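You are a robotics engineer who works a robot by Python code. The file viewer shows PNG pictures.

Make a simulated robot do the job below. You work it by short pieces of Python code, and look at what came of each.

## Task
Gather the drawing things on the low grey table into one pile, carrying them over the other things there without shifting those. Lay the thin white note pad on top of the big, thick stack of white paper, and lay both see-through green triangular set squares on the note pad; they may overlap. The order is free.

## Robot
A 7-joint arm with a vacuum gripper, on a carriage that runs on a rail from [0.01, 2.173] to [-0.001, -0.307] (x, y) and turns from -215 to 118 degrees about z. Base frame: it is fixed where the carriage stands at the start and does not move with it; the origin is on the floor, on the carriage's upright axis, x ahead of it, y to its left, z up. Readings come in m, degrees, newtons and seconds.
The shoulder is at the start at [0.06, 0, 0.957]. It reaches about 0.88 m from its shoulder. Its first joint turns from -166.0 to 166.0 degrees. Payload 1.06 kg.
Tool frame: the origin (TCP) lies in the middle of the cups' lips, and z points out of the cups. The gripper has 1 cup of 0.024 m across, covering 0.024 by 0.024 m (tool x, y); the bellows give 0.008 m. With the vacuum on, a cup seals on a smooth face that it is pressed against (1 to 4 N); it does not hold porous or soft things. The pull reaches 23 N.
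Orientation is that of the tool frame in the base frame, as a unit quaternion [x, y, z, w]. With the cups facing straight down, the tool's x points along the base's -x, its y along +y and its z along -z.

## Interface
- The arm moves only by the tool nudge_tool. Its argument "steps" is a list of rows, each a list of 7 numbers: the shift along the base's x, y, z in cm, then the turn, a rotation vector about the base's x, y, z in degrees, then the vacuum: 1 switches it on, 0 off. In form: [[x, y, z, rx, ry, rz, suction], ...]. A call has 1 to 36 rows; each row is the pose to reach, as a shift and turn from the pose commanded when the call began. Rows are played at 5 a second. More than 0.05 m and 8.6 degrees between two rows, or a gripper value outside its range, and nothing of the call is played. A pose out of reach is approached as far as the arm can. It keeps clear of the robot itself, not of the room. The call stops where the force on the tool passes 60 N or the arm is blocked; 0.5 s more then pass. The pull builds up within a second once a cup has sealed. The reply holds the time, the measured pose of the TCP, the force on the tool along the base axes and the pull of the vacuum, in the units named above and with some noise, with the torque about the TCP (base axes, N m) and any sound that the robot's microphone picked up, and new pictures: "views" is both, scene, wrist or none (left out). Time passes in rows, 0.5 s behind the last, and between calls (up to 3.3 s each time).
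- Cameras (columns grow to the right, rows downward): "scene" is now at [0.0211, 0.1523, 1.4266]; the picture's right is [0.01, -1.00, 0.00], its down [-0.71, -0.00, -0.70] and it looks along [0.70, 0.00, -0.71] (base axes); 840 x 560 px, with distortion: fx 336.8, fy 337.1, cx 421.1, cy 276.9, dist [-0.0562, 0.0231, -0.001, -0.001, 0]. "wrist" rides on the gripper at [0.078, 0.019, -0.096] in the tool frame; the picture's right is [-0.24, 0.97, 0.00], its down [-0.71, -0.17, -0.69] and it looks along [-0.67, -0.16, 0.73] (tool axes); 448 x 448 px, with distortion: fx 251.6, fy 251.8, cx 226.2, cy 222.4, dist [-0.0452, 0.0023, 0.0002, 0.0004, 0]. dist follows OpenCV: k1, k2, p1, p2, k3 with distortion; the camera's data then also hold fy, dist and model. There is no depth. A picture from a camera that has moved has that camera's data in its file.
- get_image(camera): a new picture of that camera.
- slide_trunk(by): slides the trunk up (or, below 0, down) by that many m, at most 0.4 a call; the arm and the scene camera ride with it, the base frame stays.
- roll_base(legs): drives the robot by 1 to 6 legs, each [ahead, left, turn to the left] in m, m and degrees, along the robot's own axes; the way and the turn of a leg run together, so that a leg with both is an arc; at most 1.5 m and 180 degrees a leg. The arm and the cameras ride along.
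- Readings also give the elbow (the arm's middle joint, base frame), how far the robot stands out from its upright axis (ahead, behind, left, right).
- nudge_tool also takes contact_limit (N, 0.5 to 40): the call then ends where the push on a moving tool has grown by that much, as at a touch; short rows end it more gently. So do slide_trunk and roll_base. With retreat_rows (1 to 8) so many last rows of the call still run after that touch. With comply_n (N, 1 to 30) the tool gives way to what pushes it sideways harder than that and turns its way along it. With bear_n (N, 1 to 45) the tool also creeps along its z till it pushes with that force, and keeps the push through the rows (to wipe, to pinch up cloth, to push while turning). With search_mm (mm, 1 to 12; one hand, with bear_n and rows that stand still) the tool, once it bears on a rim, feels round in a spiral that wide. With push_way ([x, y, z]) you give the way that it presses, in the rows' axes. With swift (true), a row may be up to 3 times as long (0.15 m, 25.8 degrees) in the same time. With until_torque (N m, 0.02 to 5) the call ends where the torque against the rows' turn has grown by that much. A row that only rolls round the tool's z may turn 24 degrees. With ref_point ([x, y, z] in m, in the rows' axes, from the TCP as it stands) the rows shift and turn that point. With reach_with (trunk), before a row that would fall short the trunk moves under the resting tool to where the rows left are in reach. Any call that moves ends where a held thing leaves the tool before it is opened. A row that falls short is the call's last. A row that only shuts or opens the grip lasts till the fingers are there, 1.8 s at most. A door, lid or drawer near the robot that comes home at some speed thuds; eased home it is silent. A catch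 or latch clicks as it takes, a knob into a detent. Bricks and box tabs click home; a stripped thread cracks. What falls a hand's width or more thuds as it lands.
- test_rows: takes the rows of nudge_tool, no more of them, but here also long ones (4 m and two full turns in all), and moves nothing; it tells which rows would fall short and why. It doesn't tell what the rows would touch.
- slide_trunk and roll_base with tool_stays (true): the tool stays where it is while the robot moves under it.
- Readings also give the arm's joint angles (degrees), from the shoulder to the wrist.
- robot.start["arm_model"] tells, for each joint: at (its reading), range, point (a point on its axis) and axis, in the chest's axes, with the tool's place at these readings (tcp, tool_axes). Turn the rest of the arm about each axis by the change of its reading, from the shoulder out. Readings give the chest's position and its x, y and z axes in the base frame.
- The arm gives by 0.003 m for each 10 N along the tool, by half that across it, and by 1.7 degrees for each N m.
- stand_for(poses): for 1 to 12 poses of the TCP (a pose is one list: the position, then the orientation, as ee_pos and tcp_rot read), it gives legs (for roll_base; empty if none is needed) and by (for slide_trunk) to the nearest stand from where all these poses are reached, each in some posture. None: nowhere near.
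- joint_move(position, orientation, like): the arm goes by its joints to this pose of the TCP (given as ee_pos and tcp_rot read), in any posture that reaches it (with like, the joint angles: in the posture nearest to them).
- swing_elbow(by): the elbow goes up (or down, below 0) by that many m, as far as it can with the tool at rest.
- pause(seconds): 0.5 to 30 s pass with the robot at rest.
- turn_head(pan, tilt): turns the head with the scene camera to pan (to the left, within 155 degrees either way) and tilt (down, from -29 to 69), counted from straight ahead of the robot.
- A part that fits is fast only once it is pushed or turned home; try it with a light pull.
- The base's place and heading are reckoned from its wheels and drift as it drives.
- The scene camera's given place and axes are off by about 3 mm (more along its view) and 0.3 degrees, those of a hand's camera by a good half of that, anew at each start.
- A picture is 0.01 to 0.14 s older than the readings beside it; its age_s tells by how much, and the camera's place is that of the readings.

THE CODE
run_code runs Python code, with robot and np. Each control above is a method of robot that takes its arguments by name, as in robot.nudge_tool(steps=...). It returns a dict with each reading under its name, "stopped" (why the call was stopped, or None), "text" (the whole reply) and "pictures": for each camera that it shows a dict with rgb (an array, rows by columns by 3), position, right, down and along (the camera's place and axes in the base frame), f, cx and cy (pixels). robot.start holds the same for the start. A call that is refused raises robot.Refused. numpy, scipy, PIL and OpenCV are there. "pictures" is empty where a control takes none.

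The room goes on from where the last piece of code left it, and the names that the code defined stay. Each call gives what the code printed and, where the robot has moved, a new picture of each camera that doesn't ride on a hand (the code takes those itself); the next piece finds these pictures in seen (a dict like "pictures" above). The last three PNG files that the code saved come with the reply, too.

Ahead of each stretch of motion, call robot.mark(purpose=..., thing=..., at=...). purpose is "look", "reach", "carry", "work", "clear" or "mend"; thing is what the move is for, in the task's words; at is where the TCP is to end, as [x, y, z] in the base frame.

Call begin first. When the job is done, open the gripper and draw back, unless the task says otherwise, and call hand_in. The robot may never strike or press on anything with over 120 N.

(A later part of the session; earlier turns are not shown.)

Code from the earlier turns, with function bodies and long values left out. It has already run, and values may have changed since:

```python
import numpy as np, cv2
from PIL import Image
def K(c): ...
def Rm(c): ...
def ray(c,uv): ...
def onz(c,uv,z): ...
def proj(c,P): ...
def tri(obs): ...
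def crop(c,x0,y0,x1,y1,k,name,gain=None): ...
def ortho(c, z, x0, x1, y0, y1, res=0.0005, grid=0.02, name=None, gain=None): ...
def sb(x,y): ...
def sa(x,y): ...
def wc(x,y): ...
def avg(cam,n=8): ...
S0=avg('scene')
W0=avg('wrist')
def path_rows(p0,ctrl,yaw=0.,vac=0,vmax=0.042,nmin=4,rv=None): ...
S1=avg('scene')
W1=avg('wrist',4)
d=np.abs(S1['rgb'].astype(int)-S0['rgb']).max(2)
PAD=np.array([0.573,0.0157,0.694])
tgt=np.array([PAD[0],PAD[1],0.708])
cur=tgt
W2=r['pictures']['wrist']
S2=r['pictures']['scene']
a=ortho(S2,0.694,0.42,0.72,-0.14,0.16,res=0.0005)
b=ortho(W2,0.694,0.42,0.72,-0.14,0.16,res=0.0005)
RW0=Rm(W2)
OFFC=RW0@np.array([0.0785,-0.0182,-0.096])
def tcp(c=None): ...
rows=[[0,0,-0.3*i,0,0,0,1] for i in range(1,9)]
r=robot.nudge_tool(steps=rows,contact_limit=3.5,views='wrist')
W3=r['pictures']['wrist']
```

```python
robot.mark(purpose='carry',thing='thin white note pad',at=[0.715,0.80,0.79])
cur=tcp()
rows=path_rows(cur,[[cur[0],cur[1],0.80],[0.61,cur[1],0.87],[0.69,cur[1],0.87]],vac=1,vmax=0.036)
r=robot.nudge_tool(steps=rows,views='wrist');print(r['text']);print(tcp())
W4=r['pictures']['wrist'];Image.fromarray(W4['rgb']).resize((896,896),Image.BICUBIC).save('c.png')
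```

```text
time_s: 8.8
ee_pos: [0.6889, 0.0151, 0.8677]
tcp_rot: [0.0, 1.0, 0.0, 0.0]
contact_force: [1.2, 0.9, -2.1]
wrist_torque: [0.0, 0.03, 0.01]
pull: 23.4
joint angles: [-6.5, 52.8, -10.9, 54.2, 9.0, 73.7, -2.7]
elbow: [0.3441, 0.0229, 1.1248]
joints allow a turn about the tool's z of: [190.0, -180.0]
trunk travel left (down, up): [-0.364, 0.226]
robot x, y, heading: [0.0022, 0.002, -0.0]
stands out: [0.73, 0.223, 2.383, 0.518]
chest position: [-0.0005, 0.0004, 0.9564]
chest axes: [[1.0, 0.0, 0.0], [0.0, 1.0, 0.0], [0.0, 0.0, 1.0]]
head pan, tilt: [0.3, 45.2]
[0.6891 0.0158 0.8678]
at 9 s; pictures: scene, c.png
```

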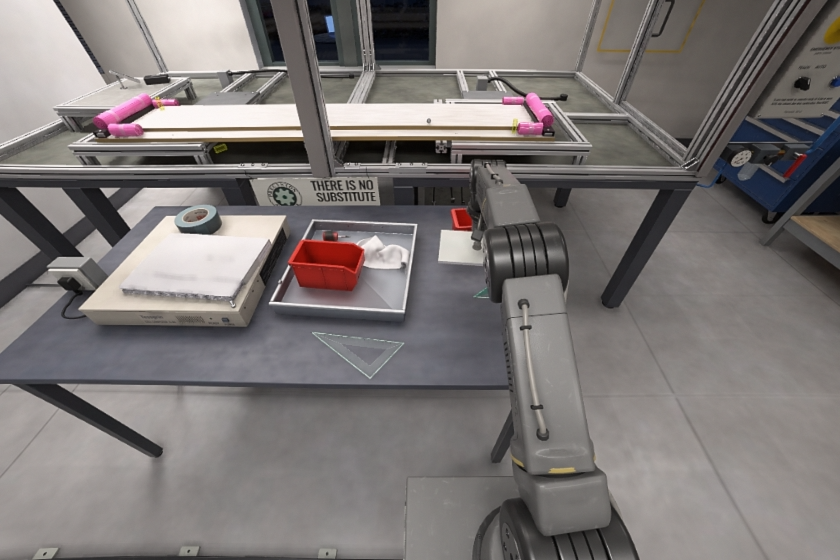

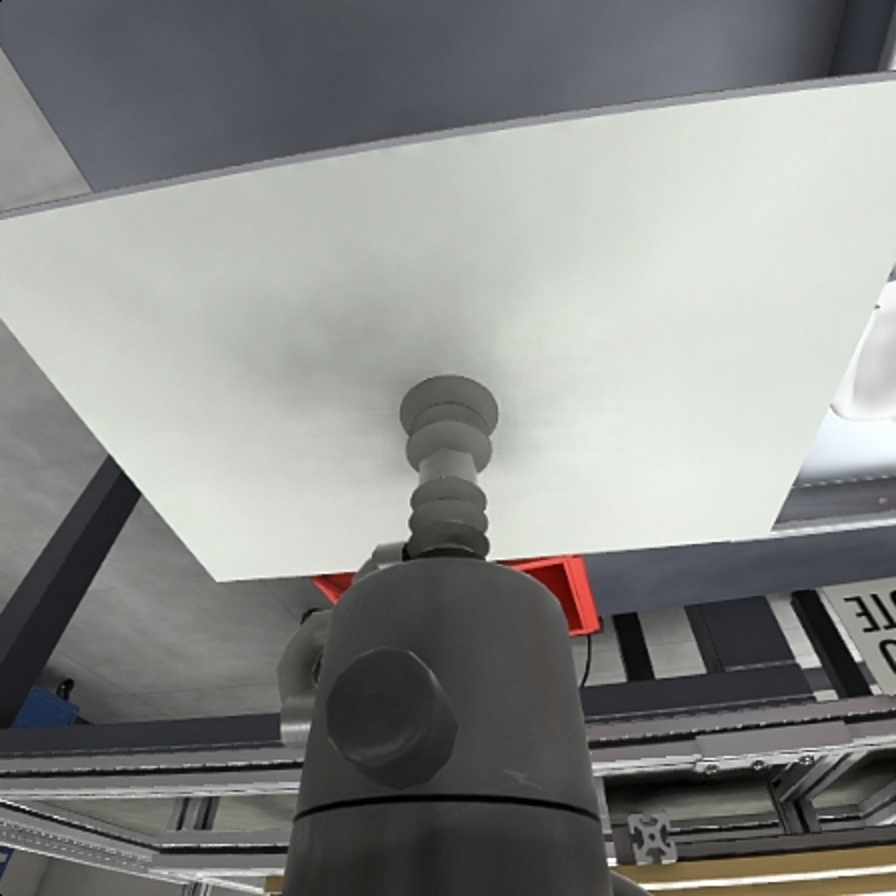

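```python
r=robot.roll_base(legs=[[0.0035,0.77,0]]);print(r['text']);print(tcp())
S5=avg('scene');W5=avg('wrist',4)
print({a:b for a,b in S5.items() if a!='rgb'})
crop(S5,300,180,600,360,5,'a.png')
a=ortho(S0,0.78,0.5,1.0,0.55,1.1,res=0.0008,grid=0.05);b=ortho(S5,0.78,0.5,1.0,0.55,1.1,res=0.0008,grid=0.05)
Image.fromarray(np.hstack([a,b])).save('b.png')
Image.fromarray(W5['rgb']).resize((896,896),Image.BICUBIC).save('c.png')
```

```text
time_s: 13.0
ee_pos: [0.6912, 0.785, 0.8679]
tcp_rot: [-0.006, 1.0, 0.0, 0.0]
contact_force: [1.5, 0.1, -1.1]
wrist_torque: [0.01, 0.01, 0.0]
pull: 22.0
joint angles: [-6.5, 52.8, -10.9, 54.3, 9.0, 73.7, -2.7]
elbow: [0.347, 0.7896, 1.1284]
trunk travel left (down, up): [-0.364, 0.226]
robot x, y, heading: [0.0036, 0.7618, 0.9]
stands out: [0.73, 0.223, 1.623, 1.281]
chest position: [0.0042, 0.7604, 0.9567]
chest axes: [[0.9999, 0.0135, -0.0001], [-0.0135, 0.9999, -0.0001], [0.0001, 0.0001, 1.0]]
head pan, tilt: [0.3, 45.2]
[0.6925 0.7853 0.8677]
{'position': array([0.0229, 0.9138, 1.4266]), 'right': array([ 0.019 , -0.9998,  0.0001]), 'down': array([-0.7095, -0.0136, -0.7046]), 'along': array([ 0.7045,  0.0134, -0.7096]), 'f': 336.8, 'cx': 421.1, 'cy': 276.9, 'fy': 337.1, 'dist': array([-0.0562,  0.0231, -0.001 , -0.001 ,  0.    ]), 'model': 'radial', 'age_s': 0.05}
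at 13 s; pictures: scene, a.png, b.png, c.png
```

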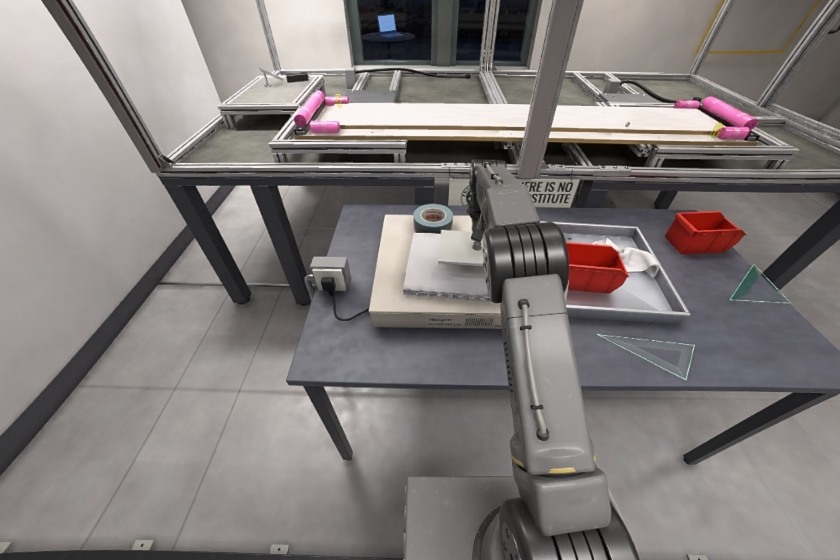

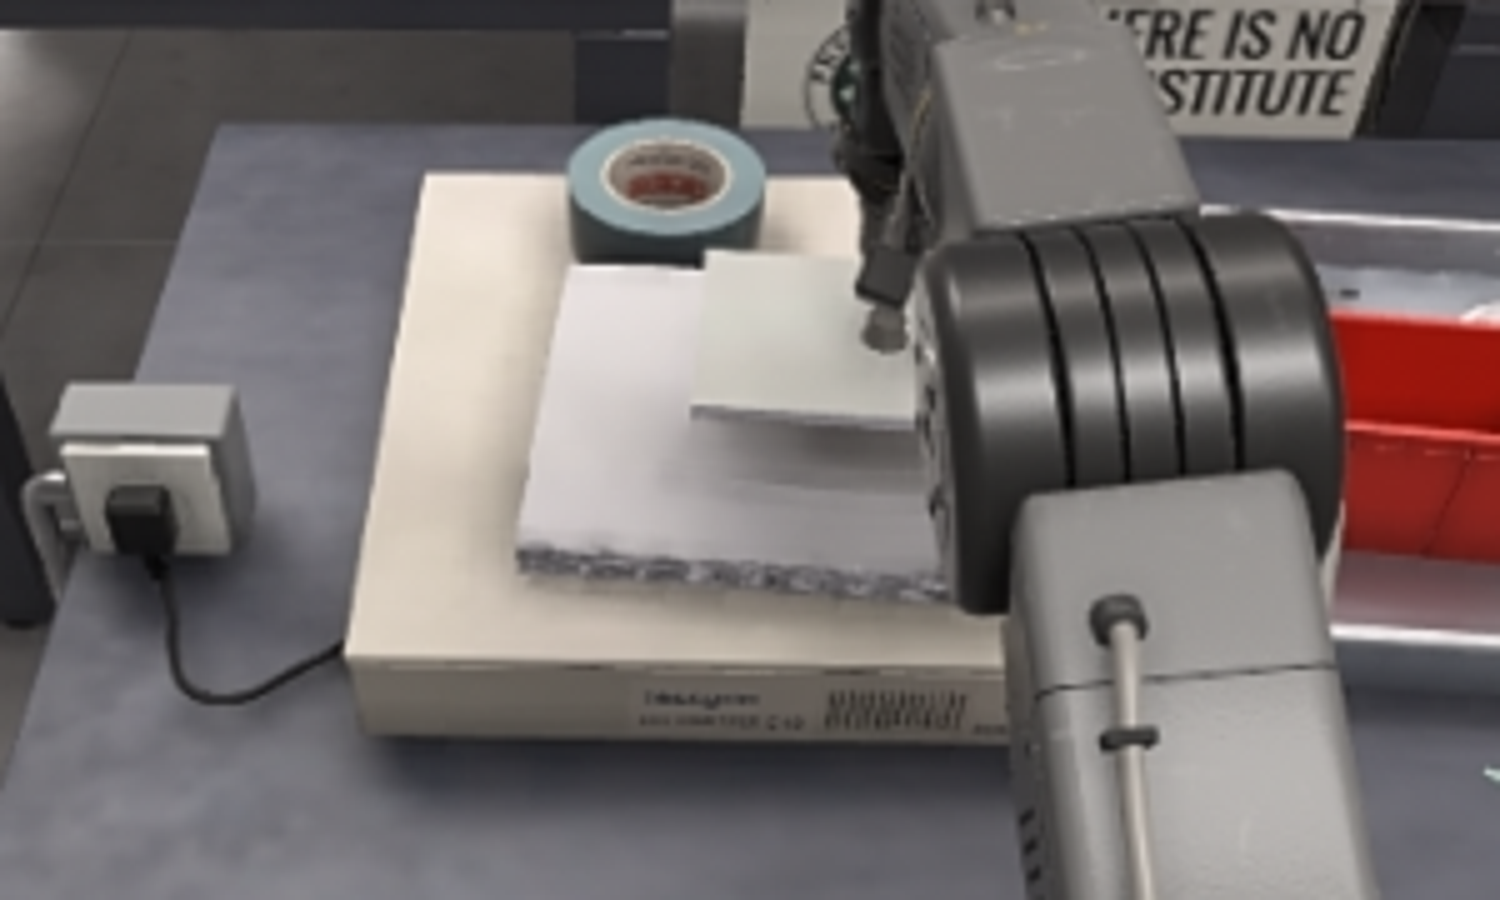

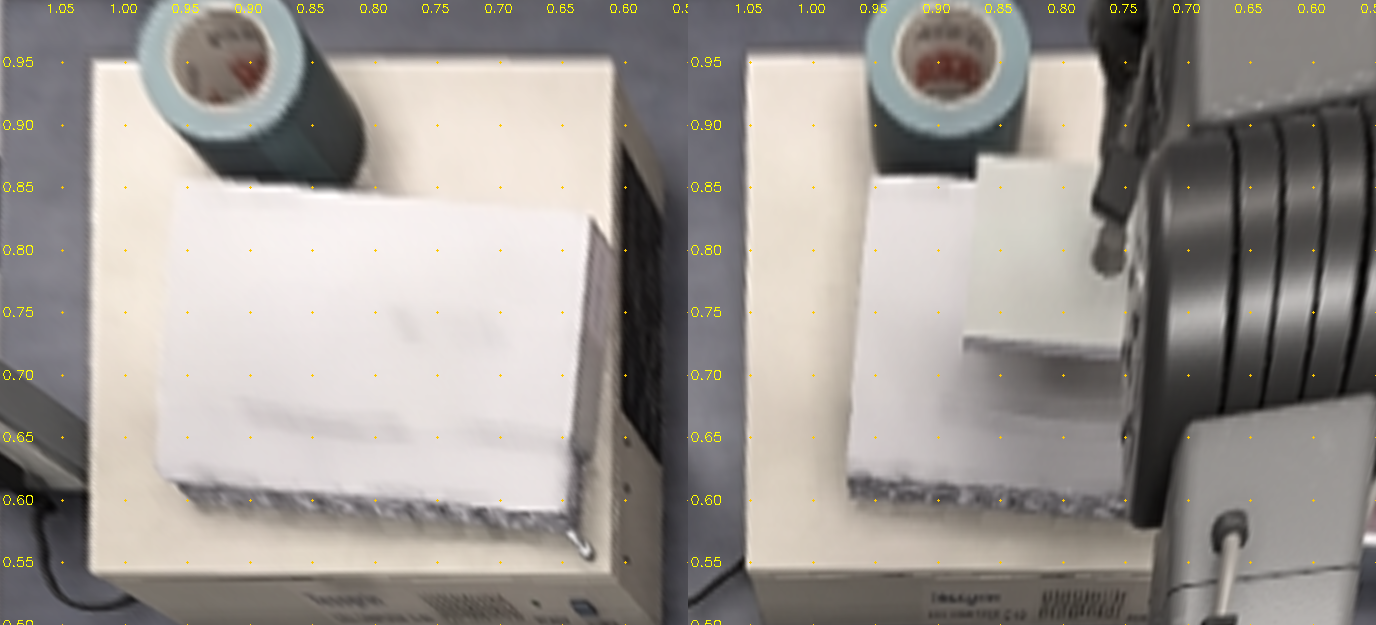

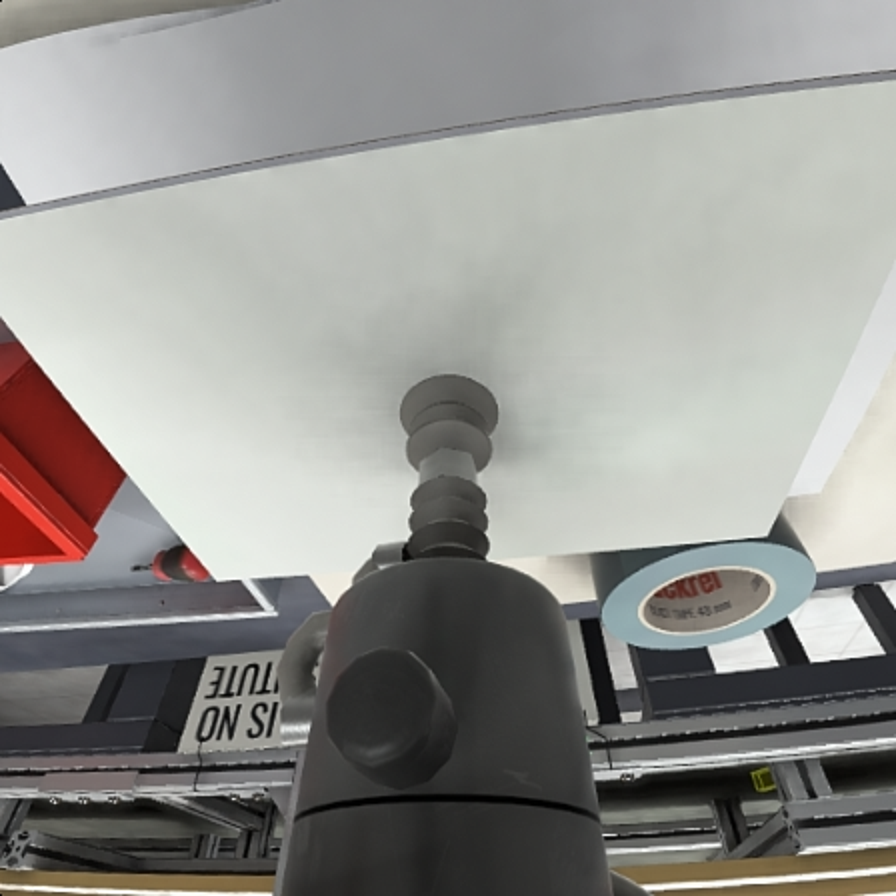

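```python
def s5(x,y): return (300+(x+.5)/5-.5,180+(y+.5)/5-.5)
print('fl',*tri([(S5,s5(569,265)),(W5,wc(820,493))]),*tri([(S5,s5(569,265)),(S0,sa(852,266))]))
print('nl',*tri([(S5,s5(519,541)),(S0,sa(598,537))]))
print('box nl',*tri([(S5,s5(345,654)),(S0,sa(391,646))]),'box fl',*tri([(S5,s5(425,173)),(S0,sa(830,180))]))
print('tape',*tri([(S5,s5(667,173)),(S0,sa(977,176))]),*tri([(S5,s5(667,173)),(W5,wc(707,600))]))
C=np.array([onz(S0,sa(*p),0.784) for p in[(852,266),(598,537),(1155,583),(1341,295)]]);print(C,C.mean(0))
```

```text
fl [0.8558 0.9534 0.7842] [0.0016, 0.0016] [0.8515 0.9533 0.7846] [0.0007, 0.0007]
nl [0.621  0.9714 0.7805] [0.0017, 0.0017]
box nl [0.5613 1.0575 0.759 ] [0.0013, 0.0013] box fl [0.9856 1.0574 0.7577] [0.0015, 0.0015]
tape [0.9174 0.8929 0.8074] [0.0011, 0.0011] [0.9204 0.8929 0.8065] [0.0002, 0.0002]
[[0.851  0.9533 0.784 ]
 [0.6155 0.9656 0.784 ]
 [0.586  0.6467 0.784 ]
 [0.8216 0.6265 0.784 ]] [0.7185 0.798  0.784 ]
at 13 s; pictures: none, as the robot has not moved
```

```python
robot.mark(purpose='carry',thing='thin white note pad',at=[0.708,0.798,0.794])
cur=tcp()
rows=path_rows(cur,[[0.708,0.798,0.845],[0.708,0.798,0.807]],vac=1,vmax=0.025)
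r=robot.nudge_tool(steps=rows);print(r['stopped'],r['contact_force'],r['pull'],tcp())
if r['stopped'] is None and r['pull']>15:
    r=robot.nudge_tool(steps=[[0,0,-0.3*i,0,0,0,1] for i in range(1,9)],contact_limit=3.5,views='both');print(r['text']);print(tcp())
    W6=r['pictures']['wrist'];Image.fromarray(W6['rgb']).resize((896,896),Image.BICUBIC).save('c.png')
    crop(r['pictures']['scene'],300,180,600,360,5,'a.png')
```

```text
None [-0.9, -0.8, -0.8] 22.6 [0.7075 0.7972 0.8069]
time_s: 15.8
ee_pos: [0.7076, 0.7985, 0.7961]
tcp_rot: [-0.006, 1.0, 0.0, 0.0]
contact_force: [0.3, 0.5, -0.9]
wrist_torque: [0.0, 0.04, 0.0]
pull: 22.9
joint angles: [-6.7, 61.1, -10.0, 50.5, 9.3, 69.0, -1.5]
elbow: [0.3705, 0.7951, 1.083]
joints allow a turn about the tool's z of: [190.0, -190.0]
trunk travel left (down, up): [-0.364, 0.226]
robot x, y, heading: [0.0036, 0.7622, 0.9]
stands out: [0.745, 0.223, 1.623, 1.281]
chest position: [0.0042, 0.7607, 0.9567]
chest axes: [[0.9999, 0.0135, 0.0], [-0.0135, 0.9999, 0.0], [0.0, 0.0, 1.0]]
head pan, tilt: [0.3, 45.2]
stopped in row 6: the force on the tool changed by as much as was asked; the commanded pose now lies on the row's line, as far along as the tool got
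[0.7075 0.799  0.796 ]
at 16 s; pictures: scene, c.png, a.png
```

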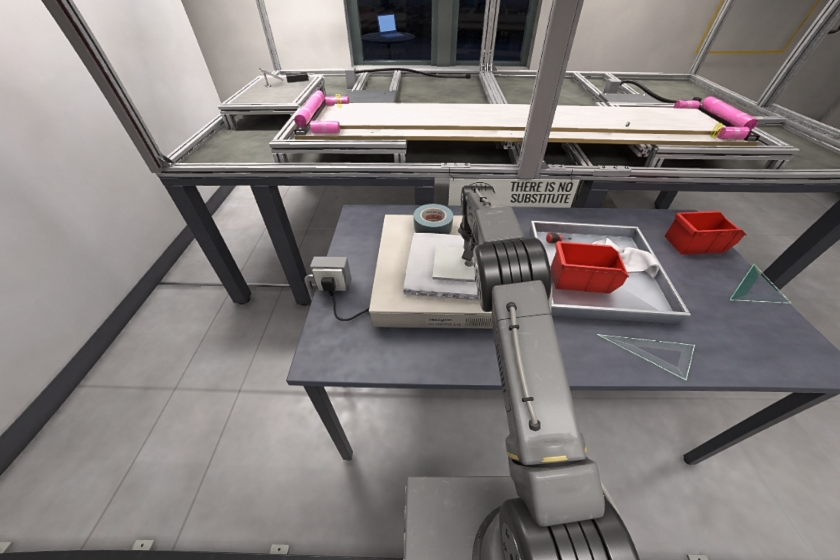

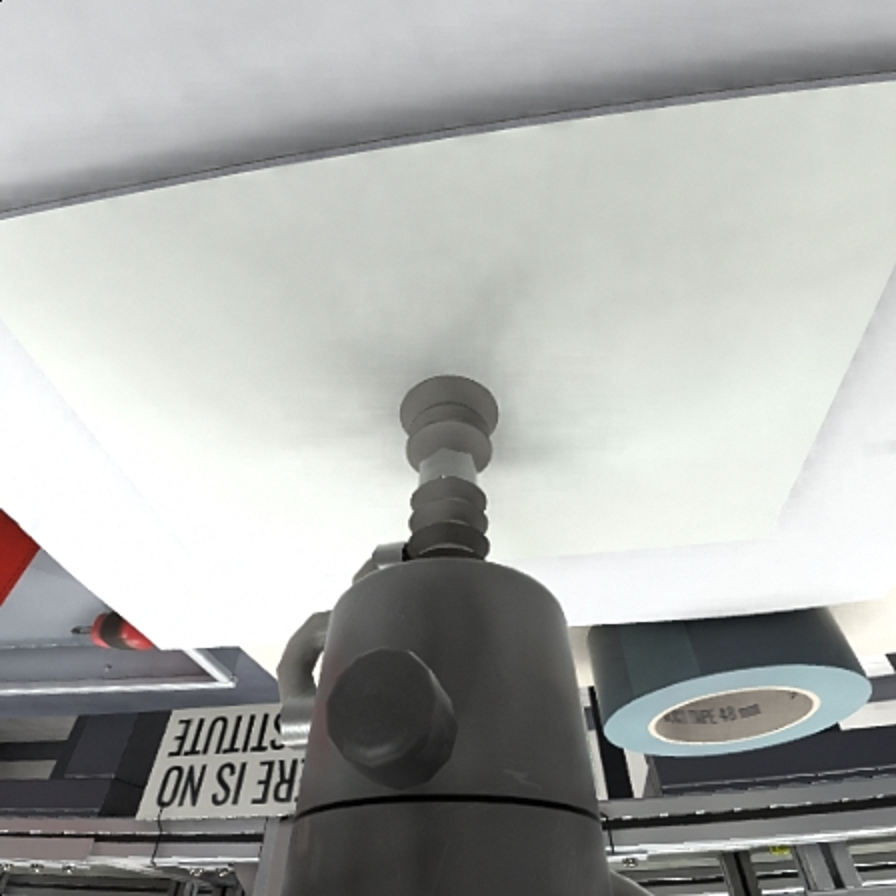

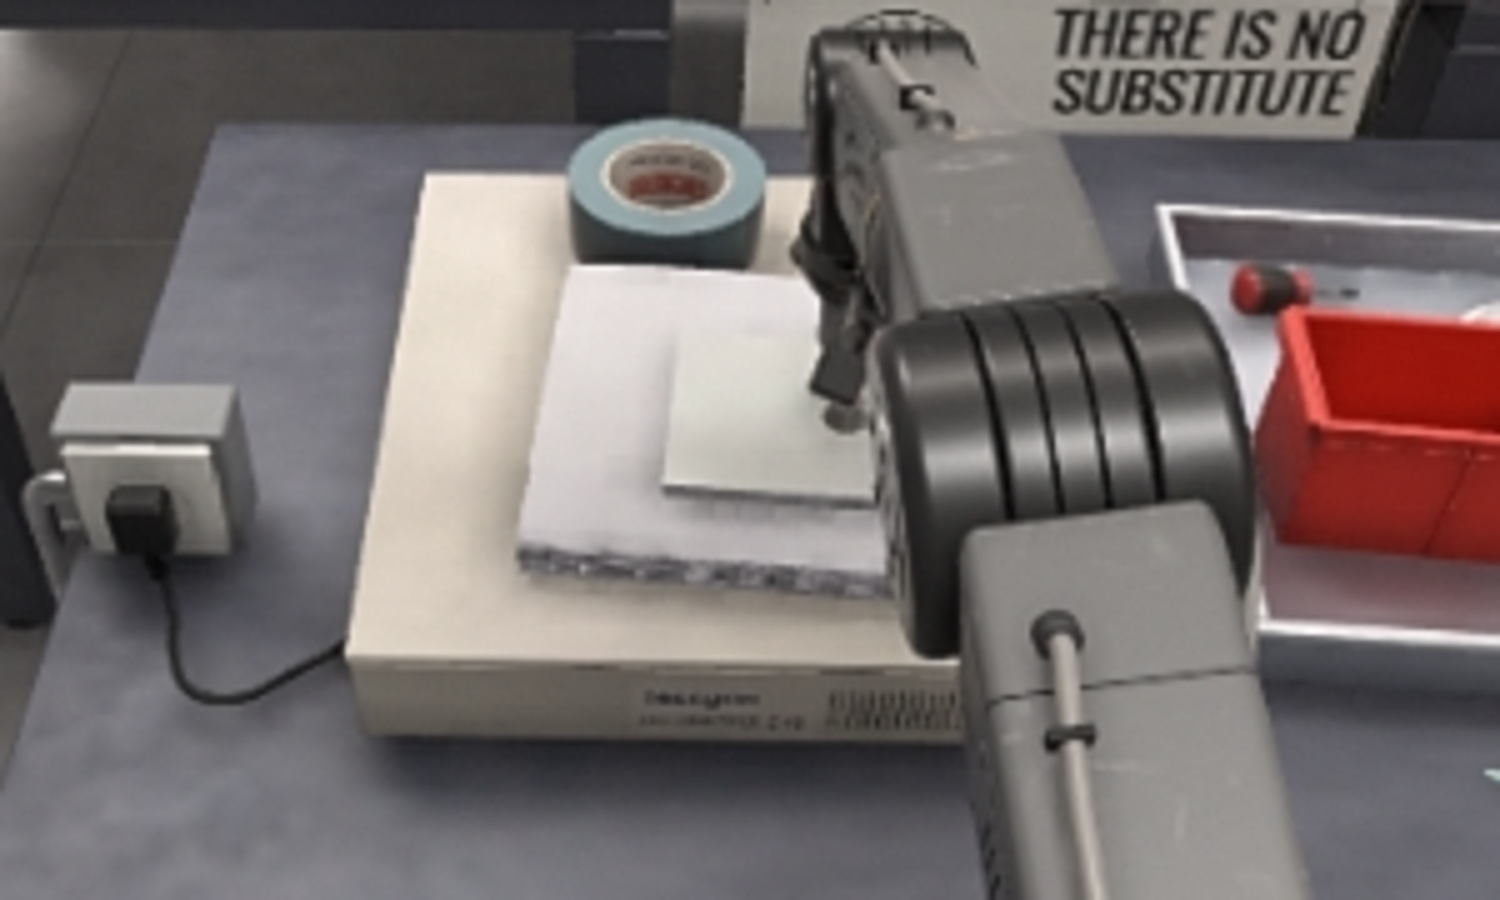

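```python
S6=avg('scene')
a=ortho(S0,0.687,0.38,0.60,0.17,0.49,res=0.0005,gain=(50,180));b=ortho(S6,0.687,0.38,0.60,0.17,0.49,res=0.0005,gain=(50,180))
c=ortho(S0,0.687,0.64,0.86,-0.25,0.07,res=0.0005,gain=(50,180));d=ortho(S6,0.687,0.64,0.86,-0.25,0.07,res=0.0005,gain=(50,180))
Image.fromarray(np.vstack([np.hstack([a[:,:640],b[:,:640]]),np.hstack([c[:,:640],d[:,:640]])])).save('a.png')
def R2(a): a=np.radians(a);return np.array([[np.cos(a),-np.sin(a)],[np.sin(a),np.cos(a)]])
PC=np.array([0.708,0.7975]);PADP=np.array([[1,1],[1,-1],[-1,-1],[-1,1]])*[0.063,0.095]@R2(-4.8).T+PC
T2=np.array([[0.547,0.449],[0.515,0.200],[0.412,0.278]]);T2i=np.array([[0.511,0.361],[0.4965,0.244],[0.447,0.282]])
T1=np.array([[0.6775,0.004],[0.665,-0.174],[0.838,-0.184]]);T1i=np.array([[0.698,-0.063],[0.693,-0.148],[0.779,-0.154]])
def grip(T,Ti,k):
    A=T[k];u=T[(k+1)%3]-A;v=T[(k+2)%3]-A;u/=np.linalg.norm(u);v/=np.linalg.norm(v)
    s=np.sin(np.arccos(u@v)/2);b=(u+v)/np.linalg.norm(u+v);L=(Ti[k]-A)@b;d=L/(1+s)
    return A+b*d,d*s
for T,Ti in((T2,T2i),(T1,T1i)):
    for k in range(3): g,rr=grip(T,Ti,k);print(g,round(rr,4),np.linalg.norm(g-T.mean(0)))
def ia(P,Q): return cv2.intersectConvexConvex((P*1000).astype(np.float32),(Q*1000).astype(np.float32))[0]
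def ar(P): return cv2.contourArea((P*1000).astype(np.float32))
for nm,T,Ti in(('T2',T2,T2i),('T1',T1,T1i)):
    g,_=grip(T,Ti,0);c0=T.mean(0)
    for yaw in range(-60,181,15):
        best=None
        for dx in np.arange(-0.014,0.0141,0.002):
            for dy in np.arange(-0.02,0.0201,0.002):
                f=lambda P:(P-c0)@R2(yaw).T+PC+[dx,dy]
                fr=(ia(f(T),PADP)-ia(f(Ti),PADP))/(ar(T)-ar(Ti))
                if best is None or fr>best[0]: best=(round(fr,3),round(dx,3),round(dy,3),f(g))
        print(nm,yaw,best)
```

```text
[0.5179 0.3798] 0.02 0.07564852300099148
[0.5027 0.2293] 0.0159 0.08049296242233459
[0.4326 0.2806] 0.0145 0.06526873356182003
[ 0.6934 -0.0443] 0.0192 0.08096786163831819
[ 0.6818 -0.1592] 0.0158 0.0609935757957438
[ 0.7954 -0.1629] 0.0187 0.08195785356350506
T2 -60 (0.757, np.float64(0.01), np.float64(-0.012), array([0.7926, 0.7979]))
T2 -45 (0.783, np.float64(0.008), np.float64(0.02), array([0.7849, 0.8488]))
T2 -30 (0.838, np.float64(0.002), np.float64(0.016), array([0.7684, 0.8615]))
T2 -15 (0.904, np.float64(0.006), np.float64(0.002), array([0.758, 0.861]))
T2 0 (0.924, np.float64(0.014), np.float64(-0.006), array([0.7486, 0.8623]))
T2 15 (0.935, np.float64(0.0), np.float64(-0.01), array([0.7153, 0.8628]))
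T2 30 (0.968, np.float64(-0.014), np.float64(-0.018), array([0.6816, 0.8541]))
T2 45 (0.911, np.float64(-0.006), np.float64(-0.016), array([0.6707, 0.8504]))
T2 60 (0.789, np.float64(0.0), np.float64(-0.01), array([0.66  , 0.8459]))
T2 75 (0.71, np.float64(0.0), np.float64(0.02), array([0.6465, 0.8615]))
T2 90 (0.68, np.float64(-0.006), np.float64(0.02), array([0.6312, 0.8441]))
T2 105 (0.696, np.float64(-0.012), np.float64(0.02), array([0.6207, 0.8248]))
T2 120 (0.757, np.float64(-0.012), np.float64(-0.016), array([0.6214, 0.7691]))
T2 135 (0.783, np.float64(-0.006), np.float64(-0.002), array([0.6331, 0.7642]))
T2 150 (0.838, np.float64(-0.002), np.float64(-0.012), array([0.6476, 0.7375]))
T2 165 (0.904, np.float64(-0.004), np.float64(-0.0), array([0.66 , 0.736]))
T2 180 (0.924, np.float64(-0.012), np.float64(0.006), array([0.6694, 0.7327]))
T1 -60 (0.916, np.float64(0.004), np.float64(0.006), array([0.7591, 0.8693]))
T1 -45 (0.927, np.float64(0.014), np.float64(-0.002), array([0.7505, 0.8713]))
T1 -30 (0.919, np.float64(0.004), np.float64(-0.008), array([0.7199, 0.8701]))
T1 -15 (0.909, np.float64(-0.004), np.float64(-0.02), array([0.6908, 0.8574]))
T1 0 (0.895, np.float64(-0.006), np.float64(-0.02), array([0.6686, 0.8512]))
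T1 15 (0.777, np.float64(0.004), np.float64(-0.02), array([0.6606, 0.8401]))
T1 30 (0.708, np.float64(0.004), np.float64(-0.014), array([0.6462, 0.8306]))
T1 45 (0.685, np.float64(-0.002), np.float64(-0.012), array([0.6302, 0.814 ]))
T1 60 (0.709, np.float64(-0.004), np.float64(0.02), array([0.6234, 0.8254]))
T1 75 (0.78, np.float64(-0.008), np.float64(-0.02), array([0.6201, 0.7643]))
T1 90 (0.887, np.float64(0.002), np.float64(-0.02), array([0.6363, 0.7441]))
T1 105 (0.9, np.float64(0.0), np.float64(-0.02), array([0.6454, 0.7261]))
T1 120 (0.916, np.float64(-0.006), np.float64(-0.008), array([0.6549, 0.7237]))
T1 135 (0.927, np.float64(-0.014), np.float64(0.002), array([0.6655, 0.7237]))
T1 150 (0.919, np.float64(-0.004), np.float64(0.008), array([0.6961, 0.7249]))
T1 165 (0.909, np.float64(0.004), np.float64(0.02), array([0.7252, 0.7376]))
T1 180 (0.895, np.float64(0.006), np.float64(0.02), array([0.7474, 0.7438]))
at 16 s; pictures: a.png
```

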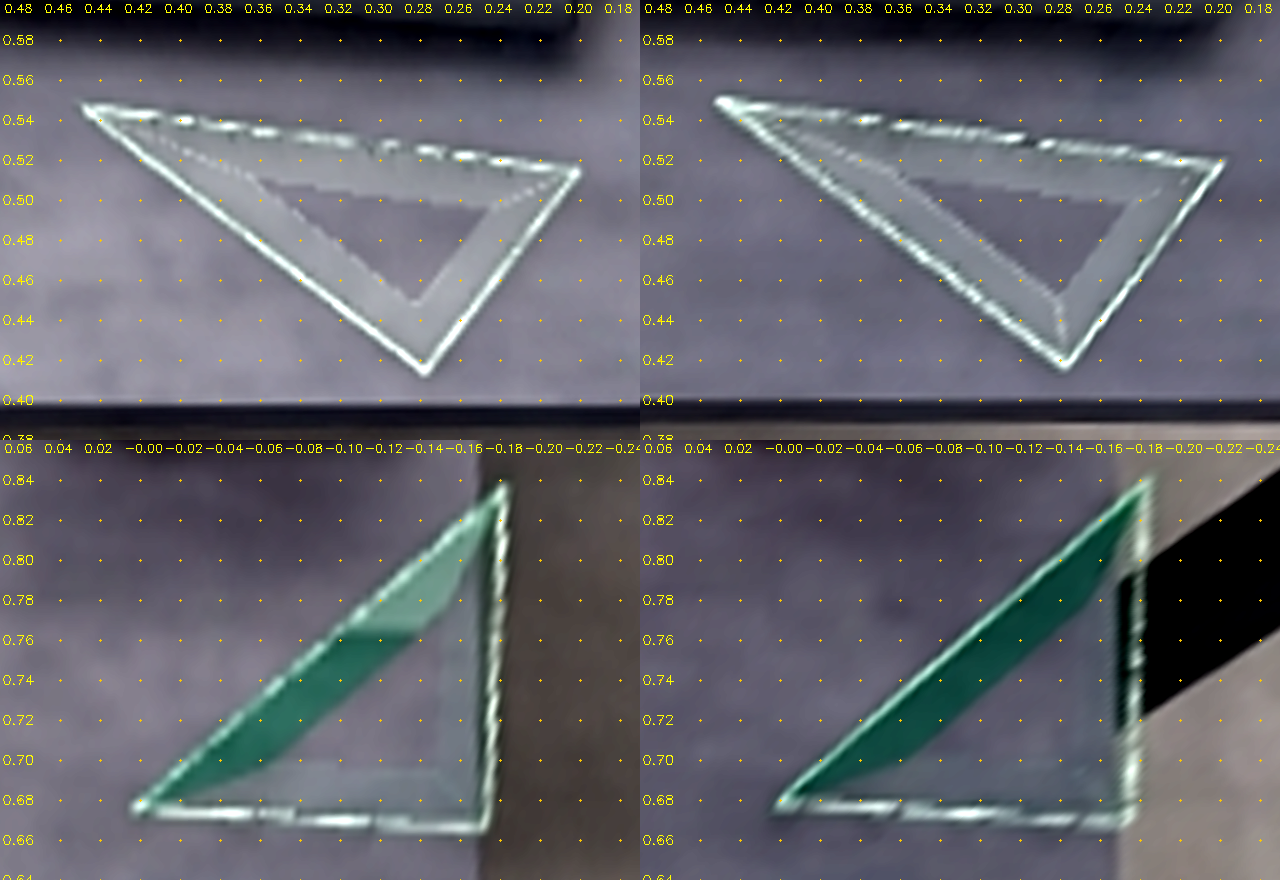

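```python
cur=tcp()
G2=np.array([0.5185,0.380,0.687])
up=np.array([0.695,0.78,0.855])
rows1=[[0,0,0,0,0,0,0]]*3+path_rows(cur,[[cur[0],cur[1],0.84],up],vmax=0.025)
rows2=path_rows(up,[[0.62,0.66,0.88],[G2[0],G2[1]+0.02,0.87],[G2[0],G2[1],0.727]],yaw=-22)
print(len(rows2),robot.test_rows(steps=rows1+[[a+b for a,b in zip(x,rows1[-1])] for x in rows2])['text'])
robot.mark(purpose='clear',thing='thin white note pad',at=[float(v) for v in up])
r=robot.nudge_tool(steps=rows1,views='wrist');print(r['stopped'],r['contact_force'],r['pull'],tcp())
W7=r['pictures']['wrist'];ortho(W7,0.795,0.58,0.88,0.6,1.0,res=0.0005,name='a.png')
if r['stopped'] is None and r['pull']<2:
    robot.mark(purpose='reach',thing='near see-through green set square',at=[float(v) for v in G2])
    r=robot.nudge_tool(steps=rows2,views='wrist');print(r['text']);print(tcp())
    W8=avg('wrist',6);Image.fromarray(W8['rgb']).resize((896,896),Image.BICUBIC).save('c.png')
    ortho(W8,0.687,0.39,0.60,0.18,0.48,res=0.00025,name='b.png',gain=(50,200))
```

```text
18 every row is in reach
None [-0.9, -0.5, -0.4] 0.0 [0.6942 0.7761 0.8572]
time_s: 22.2
ee_pos: [0.5192, 0.3784, 0.7274]
tcp_rot: [0.184, 0.983, -0.003, -0.001]
contact_force: [0.1, 0.3, -0.3]
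wrist_torque: [0.0, 0.0, -0.01]
pull: 0.1
joint angles: [32.2, 57.7, -14.6, 70.7, 14.9, 53.5, -27.2]
elbow: [0.3171, 0.5999, 1.1017]
joints allow a turn about the tool's z of: [220.0, -180.0]
trunk travel left (down, up): [-0.364, 0.226]
robot x, y, heading: [0.0036, 0.7622, 0.9]
stands out: [0.568, 0.223, 1.623, 1.281]
chest position: [0.0042, 0.7606, 0.9568]
chest axes: [[0.9999, 0.0135, 0.0], [-0.0135, 0.9999, 0.0], [0.0, 0.0, 1.0]]
head pan, tilt: [0.3, 45.2]
[0.5203 0.3791 0.7267]
at 22 s; pictures: scene, a.png, c.png, b.png
```

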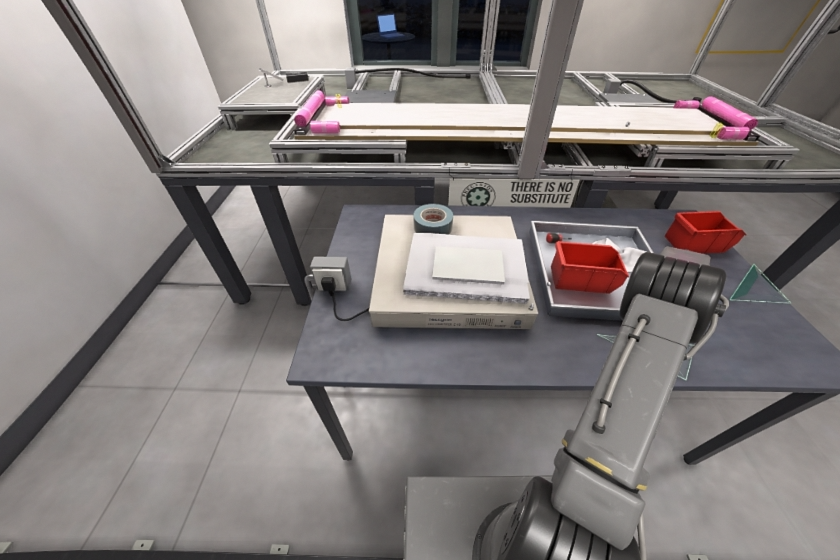

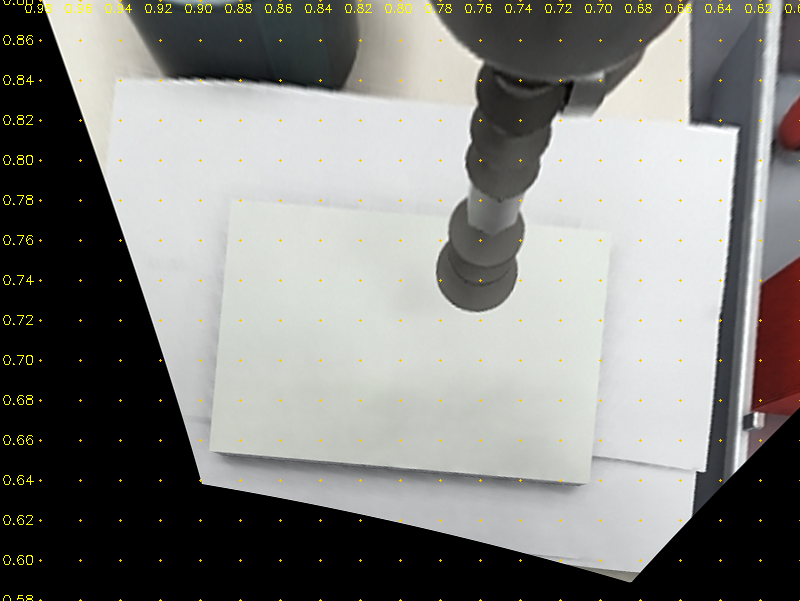

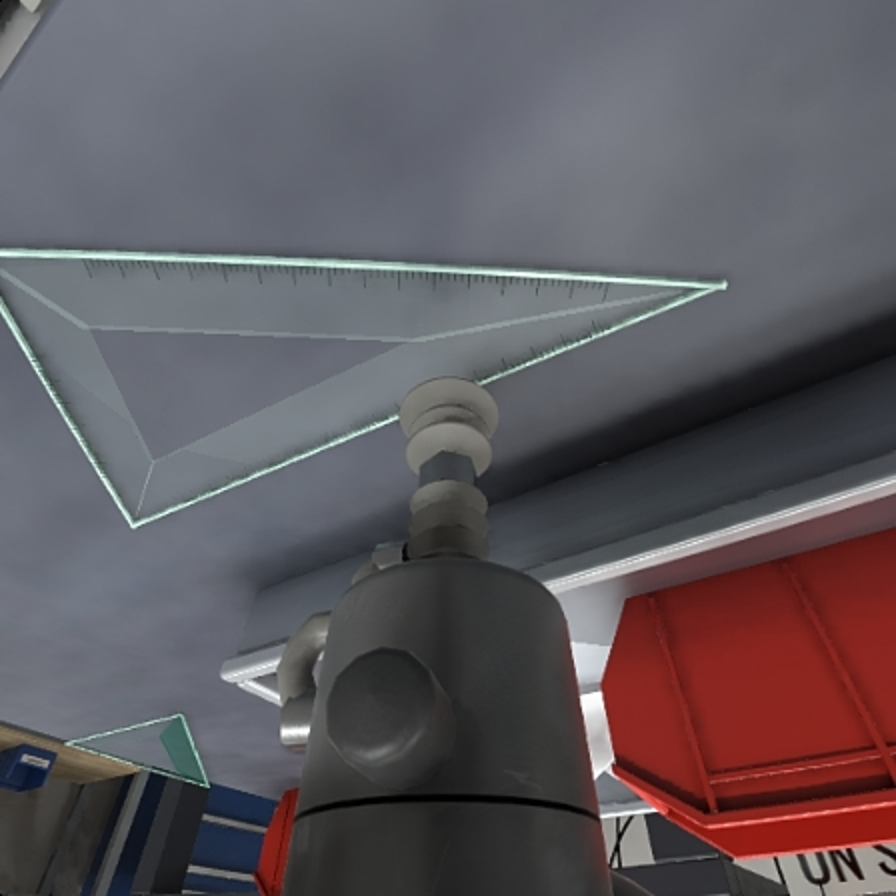

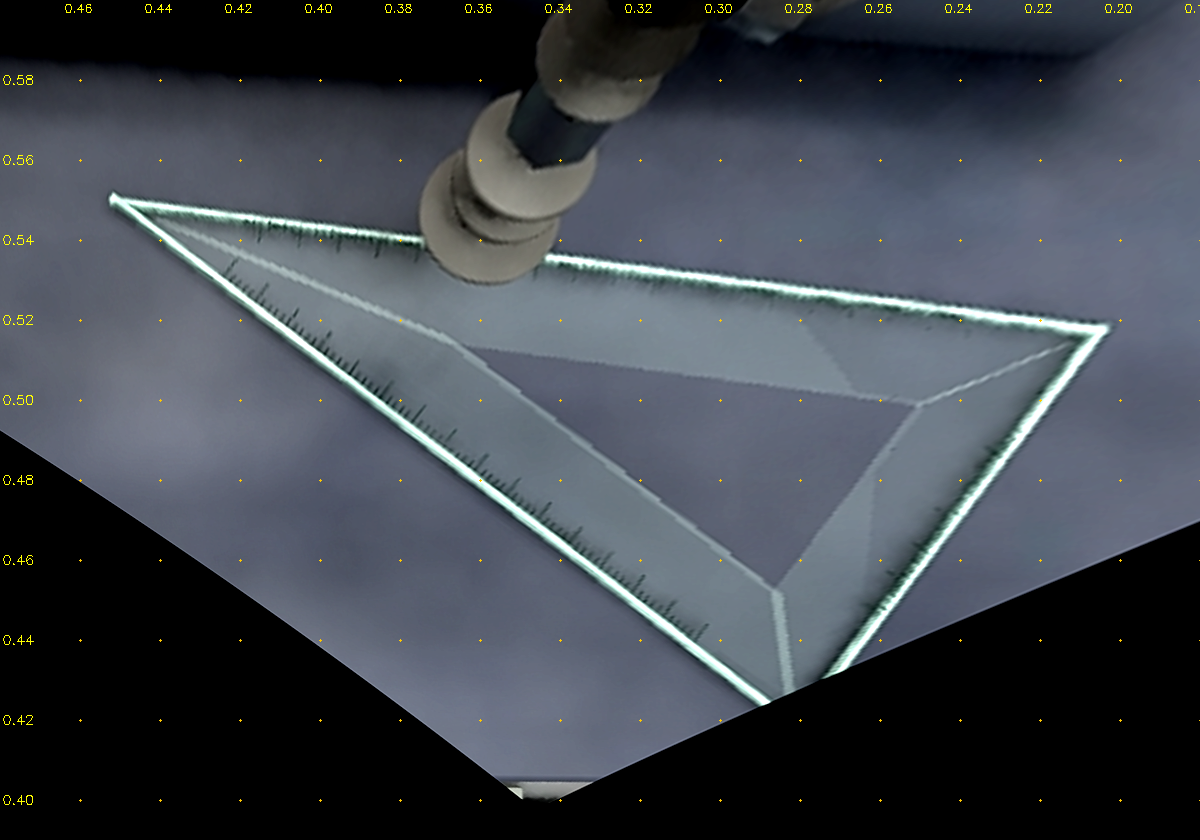

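```python
T2=np.array([[0.5505,0.452],[0.518,0.203],[0.417,0.279]]);T2i=np.array([[0.5135,0.363],[0.499,0.250],[0.4535,0.286]])
g,rr=grip(T2,T2i,0);cur=tcp();d=(g-cur[:2])*100;print(g,rr,d)
robot.mark(purpose='reach',thing='near see-through green set square',at=[float(g[0]),float(g[1]),0.687])
zs=[0.5,1,1.5,2,2.5,3,3.3,3.6,3.9,4.2,4.5,4.8,5.1]
rows=[[float(d[0]*min(1,z/2)),float(d[1]*min(1,z/2)),-z,0,0,0,int(z>=2.5)] for z in zs]
r=robot.nudge_tool(steps=rows,contact_limit=3.5,views='wrist');print(r['text']);print(tcp())
W9=r['pictures']['wrist'];ortho(W9,0.687,0.39,0.60,0.18,0.48,res=0.00025,name='b.png',gain=(50,200))
```

```text
[0.5212 0.3814] 0.019929828049394346 [0.0855 0.2307]
time_s: 25.1
ee_pos: [0.5193, 0.3812, 0.6866]
tcp_rot: [0.183, 0.983, 0.001, -0.001]
contact_force: [-0.7, 0.1, 0.5]
wrist_torque: [0.02, -0.01, -0.02]
pull: 23.1
joint angles: [32.8, 61.8, -13.5, 69.9, 15.6, 50.1, -27.4]
elbow: [0.3239, 0.5904, 1.0807]
joints allow a turn about the tool's z of: [220.0, -180.0]
trunk travel left (down, up): [-0.364, 0.226]
robot x, y, heading: [0.0036, 0.7622, 0.9]
stands out: [0.568, 0.223, 1.623, 1.281]
chest position: [0.0041, 0.7607, 0.9567]
chest axes: [[0.9999, 0.0135, 0.0], [-0.0135, 0.9999, 0.0], [0.0, 0.0, 1.0]]
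head pan, tilt: [0.3, 45.2]
stopped in row 12: the force on the tool changed by as much as was asked; the commanded pose now lies on the row's line, as far along as the tool got
[0.5205 0.3809 0.6871]
at 25 s; pictures: scene, b.png
```

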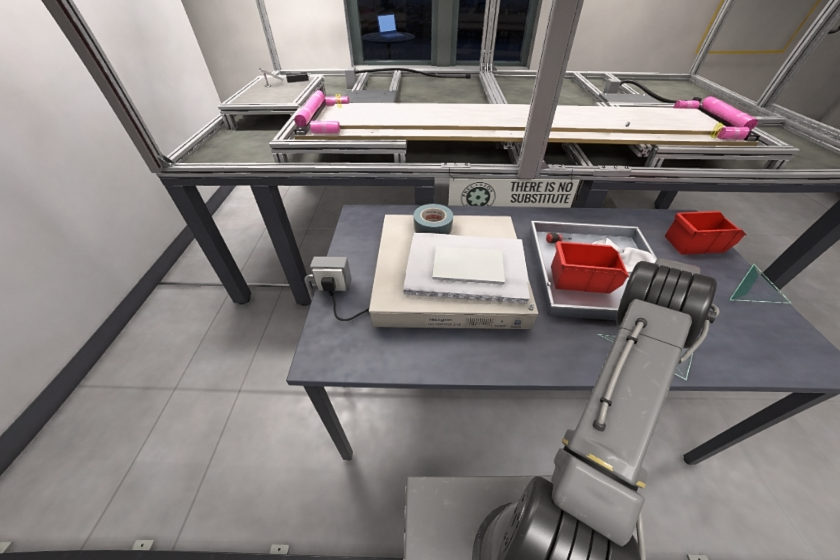

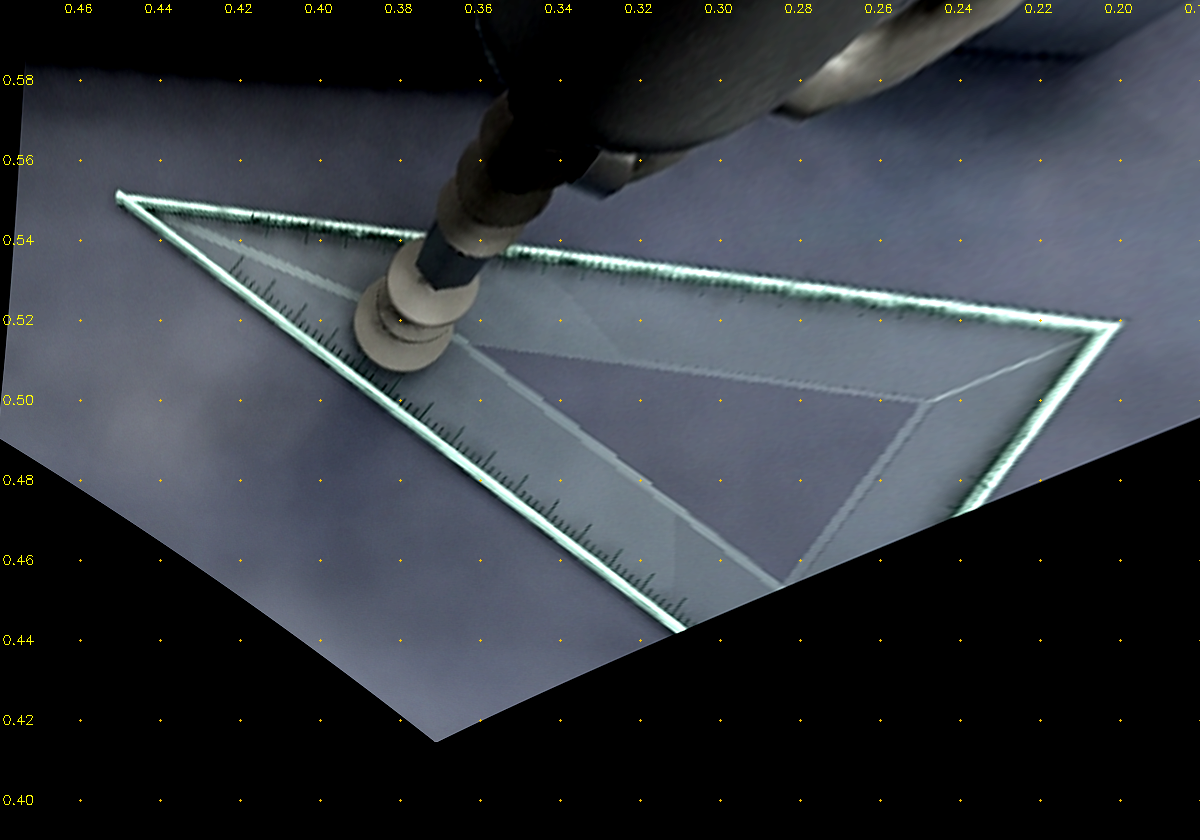

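```python
S9=avg('scene')
PC=np.array([0.709,0.796]);PADP=np.array([[1,1],[1,-1],[-1,-1],[-1,1]])*[0.063,0.095]@R2(-4.8).T+PC
cur=tcp();g2=cur[:2].copy()
Y2=18;f2=lambda P:(P-T2.mean(0))@R2(Y2).T+PC+[-0.002,-0.011]
Y1=-26;f1=lambda P:(P-T1.mean(0))@R2(Y1).T+PC+[0.001,-0.011]
o=ortho(S9,0.795,0.56,0.9,0.58,1.02,res=0.0004)
px=lambda P:np.c_[(1.02-P[:,1])/0.0004,(0.9-P[:,0])/0.0004].round().astype(np.int32)
for P,c in((PADP,(255,0,0)),(f2(T2),(0,150,0)),(f2(T2i),(0,150,0)),(f1(T1),(0,0,255)),(f1(T1i),(0,0,255))): cv2.polylines(o,[px(P)],True,c,1)
Image.fromarray(o).save('a.png')
P2=f2(g2);print(P2,f1(grip(T1,T1i,0)[0]))
rows=path_rows(cur,[[cur[0],cur[1],0.80],[cur[0],cur[1]+0.02,0.89],[0.62,0.66,0.89],[P2[0],P2[1],0.885],[P2[0],P2[1],0.822]],yaw=Y2,vac=1,vmax=0.038)
print(len(rows),robot.test_rows(steps=rows)['text']);print(np.array(rows)[:,:3]/100+cur)
```

```text
[0.7096 0.859 ] [0.7123 0.8659]
28 every row is in reach
[[0.5205 0.3809 0.6897]
 [0.5205 0.3809 0.6971]
 [0.5205 0.381  0.7091]
 [0.5206 0.3814 0.7252]
 [0.5207 0.3822 0.7451]
 [0.5209 0.384  0.7683]
 [0.5217 0.3877 0.7942]
 [0.5236 0.3957 0.8219]
 [0.5282 0.4117 0.848 ]
 [0.5365 0.4374 0.8667]
 [0.5475 0.4683 0.8775]
 [0.5597 0.5012 0.8836]
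 [0.5727 0.5351 0.887 ]
 [0.5861 0.5693 0.8886]
 [0.5998 0.6034 0.8892]
 [0.6136 0.6372 0.8891]
 [0.6273 0.6701 0.8887]
 [0.6408 0.7019 0.8881]
 [0.6538 0.7322 0.8869]
 [0.6662 0.7607 0.8846]
 [0.6777 0.787  0.8808]
 [0.688  0.8104 0.875 ]
 [0.6968 0.8303 0.8668]
 [0.7035 0.8453 0.8558]
 [0.7076 0.8544 0.8432]
 [0.7092 0.8581 0.832 ]
 [0.7096 0.8589 0.8246]
 [0.7096 0.859  0.822 ]]
at 25 s; pictures: scene, a.png
```

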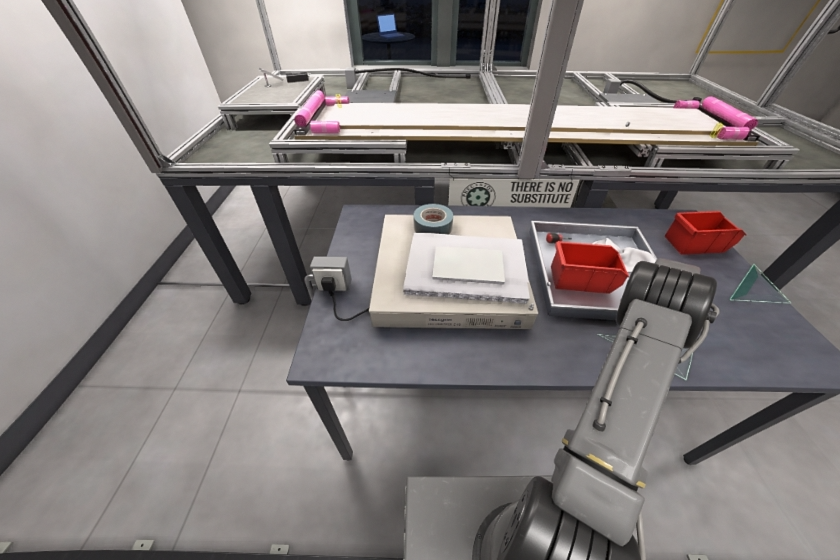

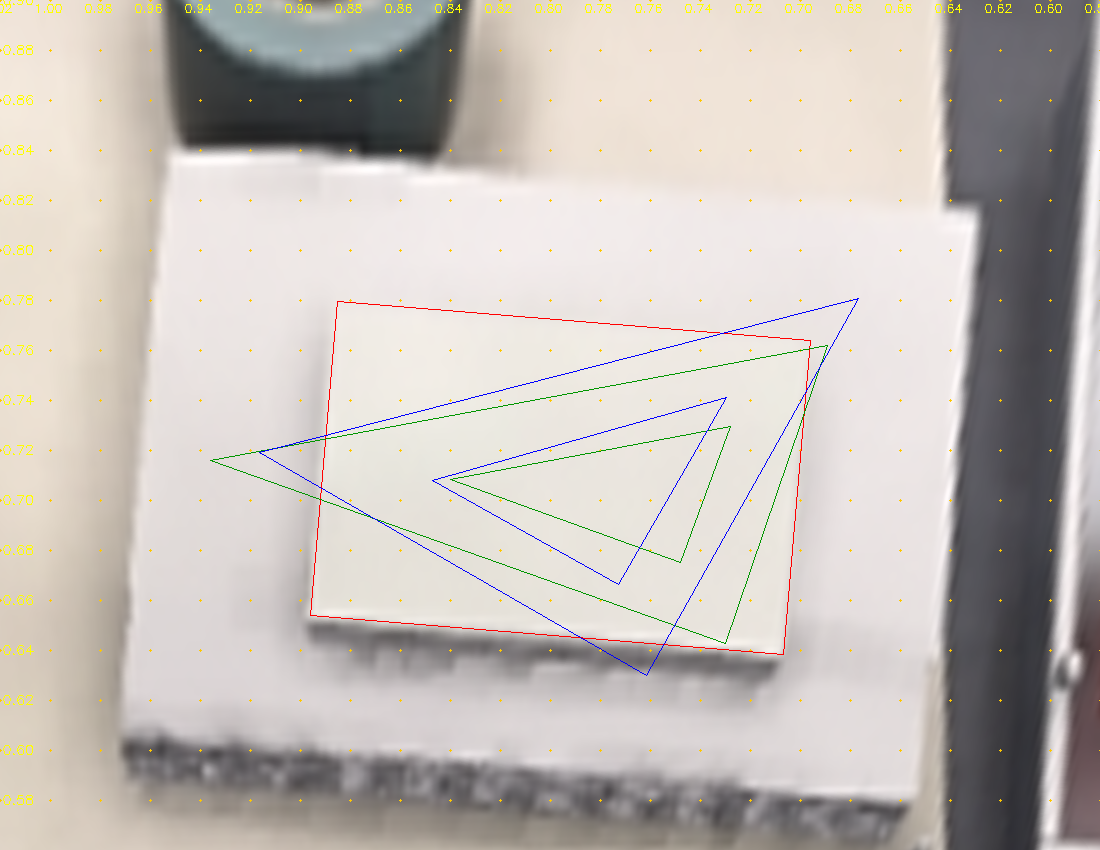

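```python
robot.mark(purpose='carry',thing='near see-through green set square',at=[float(P2[0]),float(P2[1]),0.798])
rows=path_rows(cur,[[cur[0],cur[1],0.80],[cur[0],cur[1]+0.02,0.89],[0.62,0.66,0.89],[P2[0],P2[1],0.89],[P2[0],P2[1],0.842]],yaw=Y2,vac=1,vmax=0.038)
r=robot.nudge_tool(steps=rows,views='wrist');print(r['text']);t=tcp();print(t)
W10=avg('wrist',4);S10=avg('scene',4)
o=ortho(W10,t[2],0.56,0.9,0.58,1.02,res=0.0004)
for P,c in((f2(T2),(0,150,0)),(f2(T2i),(0,150,0))): cv2.polylines(o,[px(P)],True,c,1)
Image.fromarray(o).save('a.png');crop(S10,380,200,560,320,7,'b.png')
Image.fromarray(W10['rgb']).resize((896,896),Image.BICUBIC).save('c.png')
```

```text
time_s: 30.7
ee_pos: [0.7069, 0.8592, 0.8414]
tcp_rot: [0.029, 1.0, 0.002, 0.0]
contact_force: [0.3, 0.4, 0.4]
wrist_torque: [0.03, 0.01, -0.04]
pull: 23.3
joint angles: [-10.2, 60.1, -6.3, 44.5, 6.0, 75.6, 9.7]
elbow: [0.3637, 0.8156, 1.0908]
joints allow a turn about the tool's z of: [170.0, -190.0]
trunk travel left (down, up): [-0.364, 0.226]
robot x, y, heading: [0.0036, 0.7622, 0.9]
stands out: [0.747, 0.223, 1.623, 1.281]
chest position: [0.0042, 0.7606, 0.9567]
chest axes: [[0.9999, 0.0135, 0.0], [-0.0135, 0.9999, 0.0], [0.0, 0.0, 1.0]]
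head pan, tilt: [0.3, 45.2]
[0.7078 0.8601 0.8399]
at 31 s; pictures: scene, a.png, b.png, c.png
```

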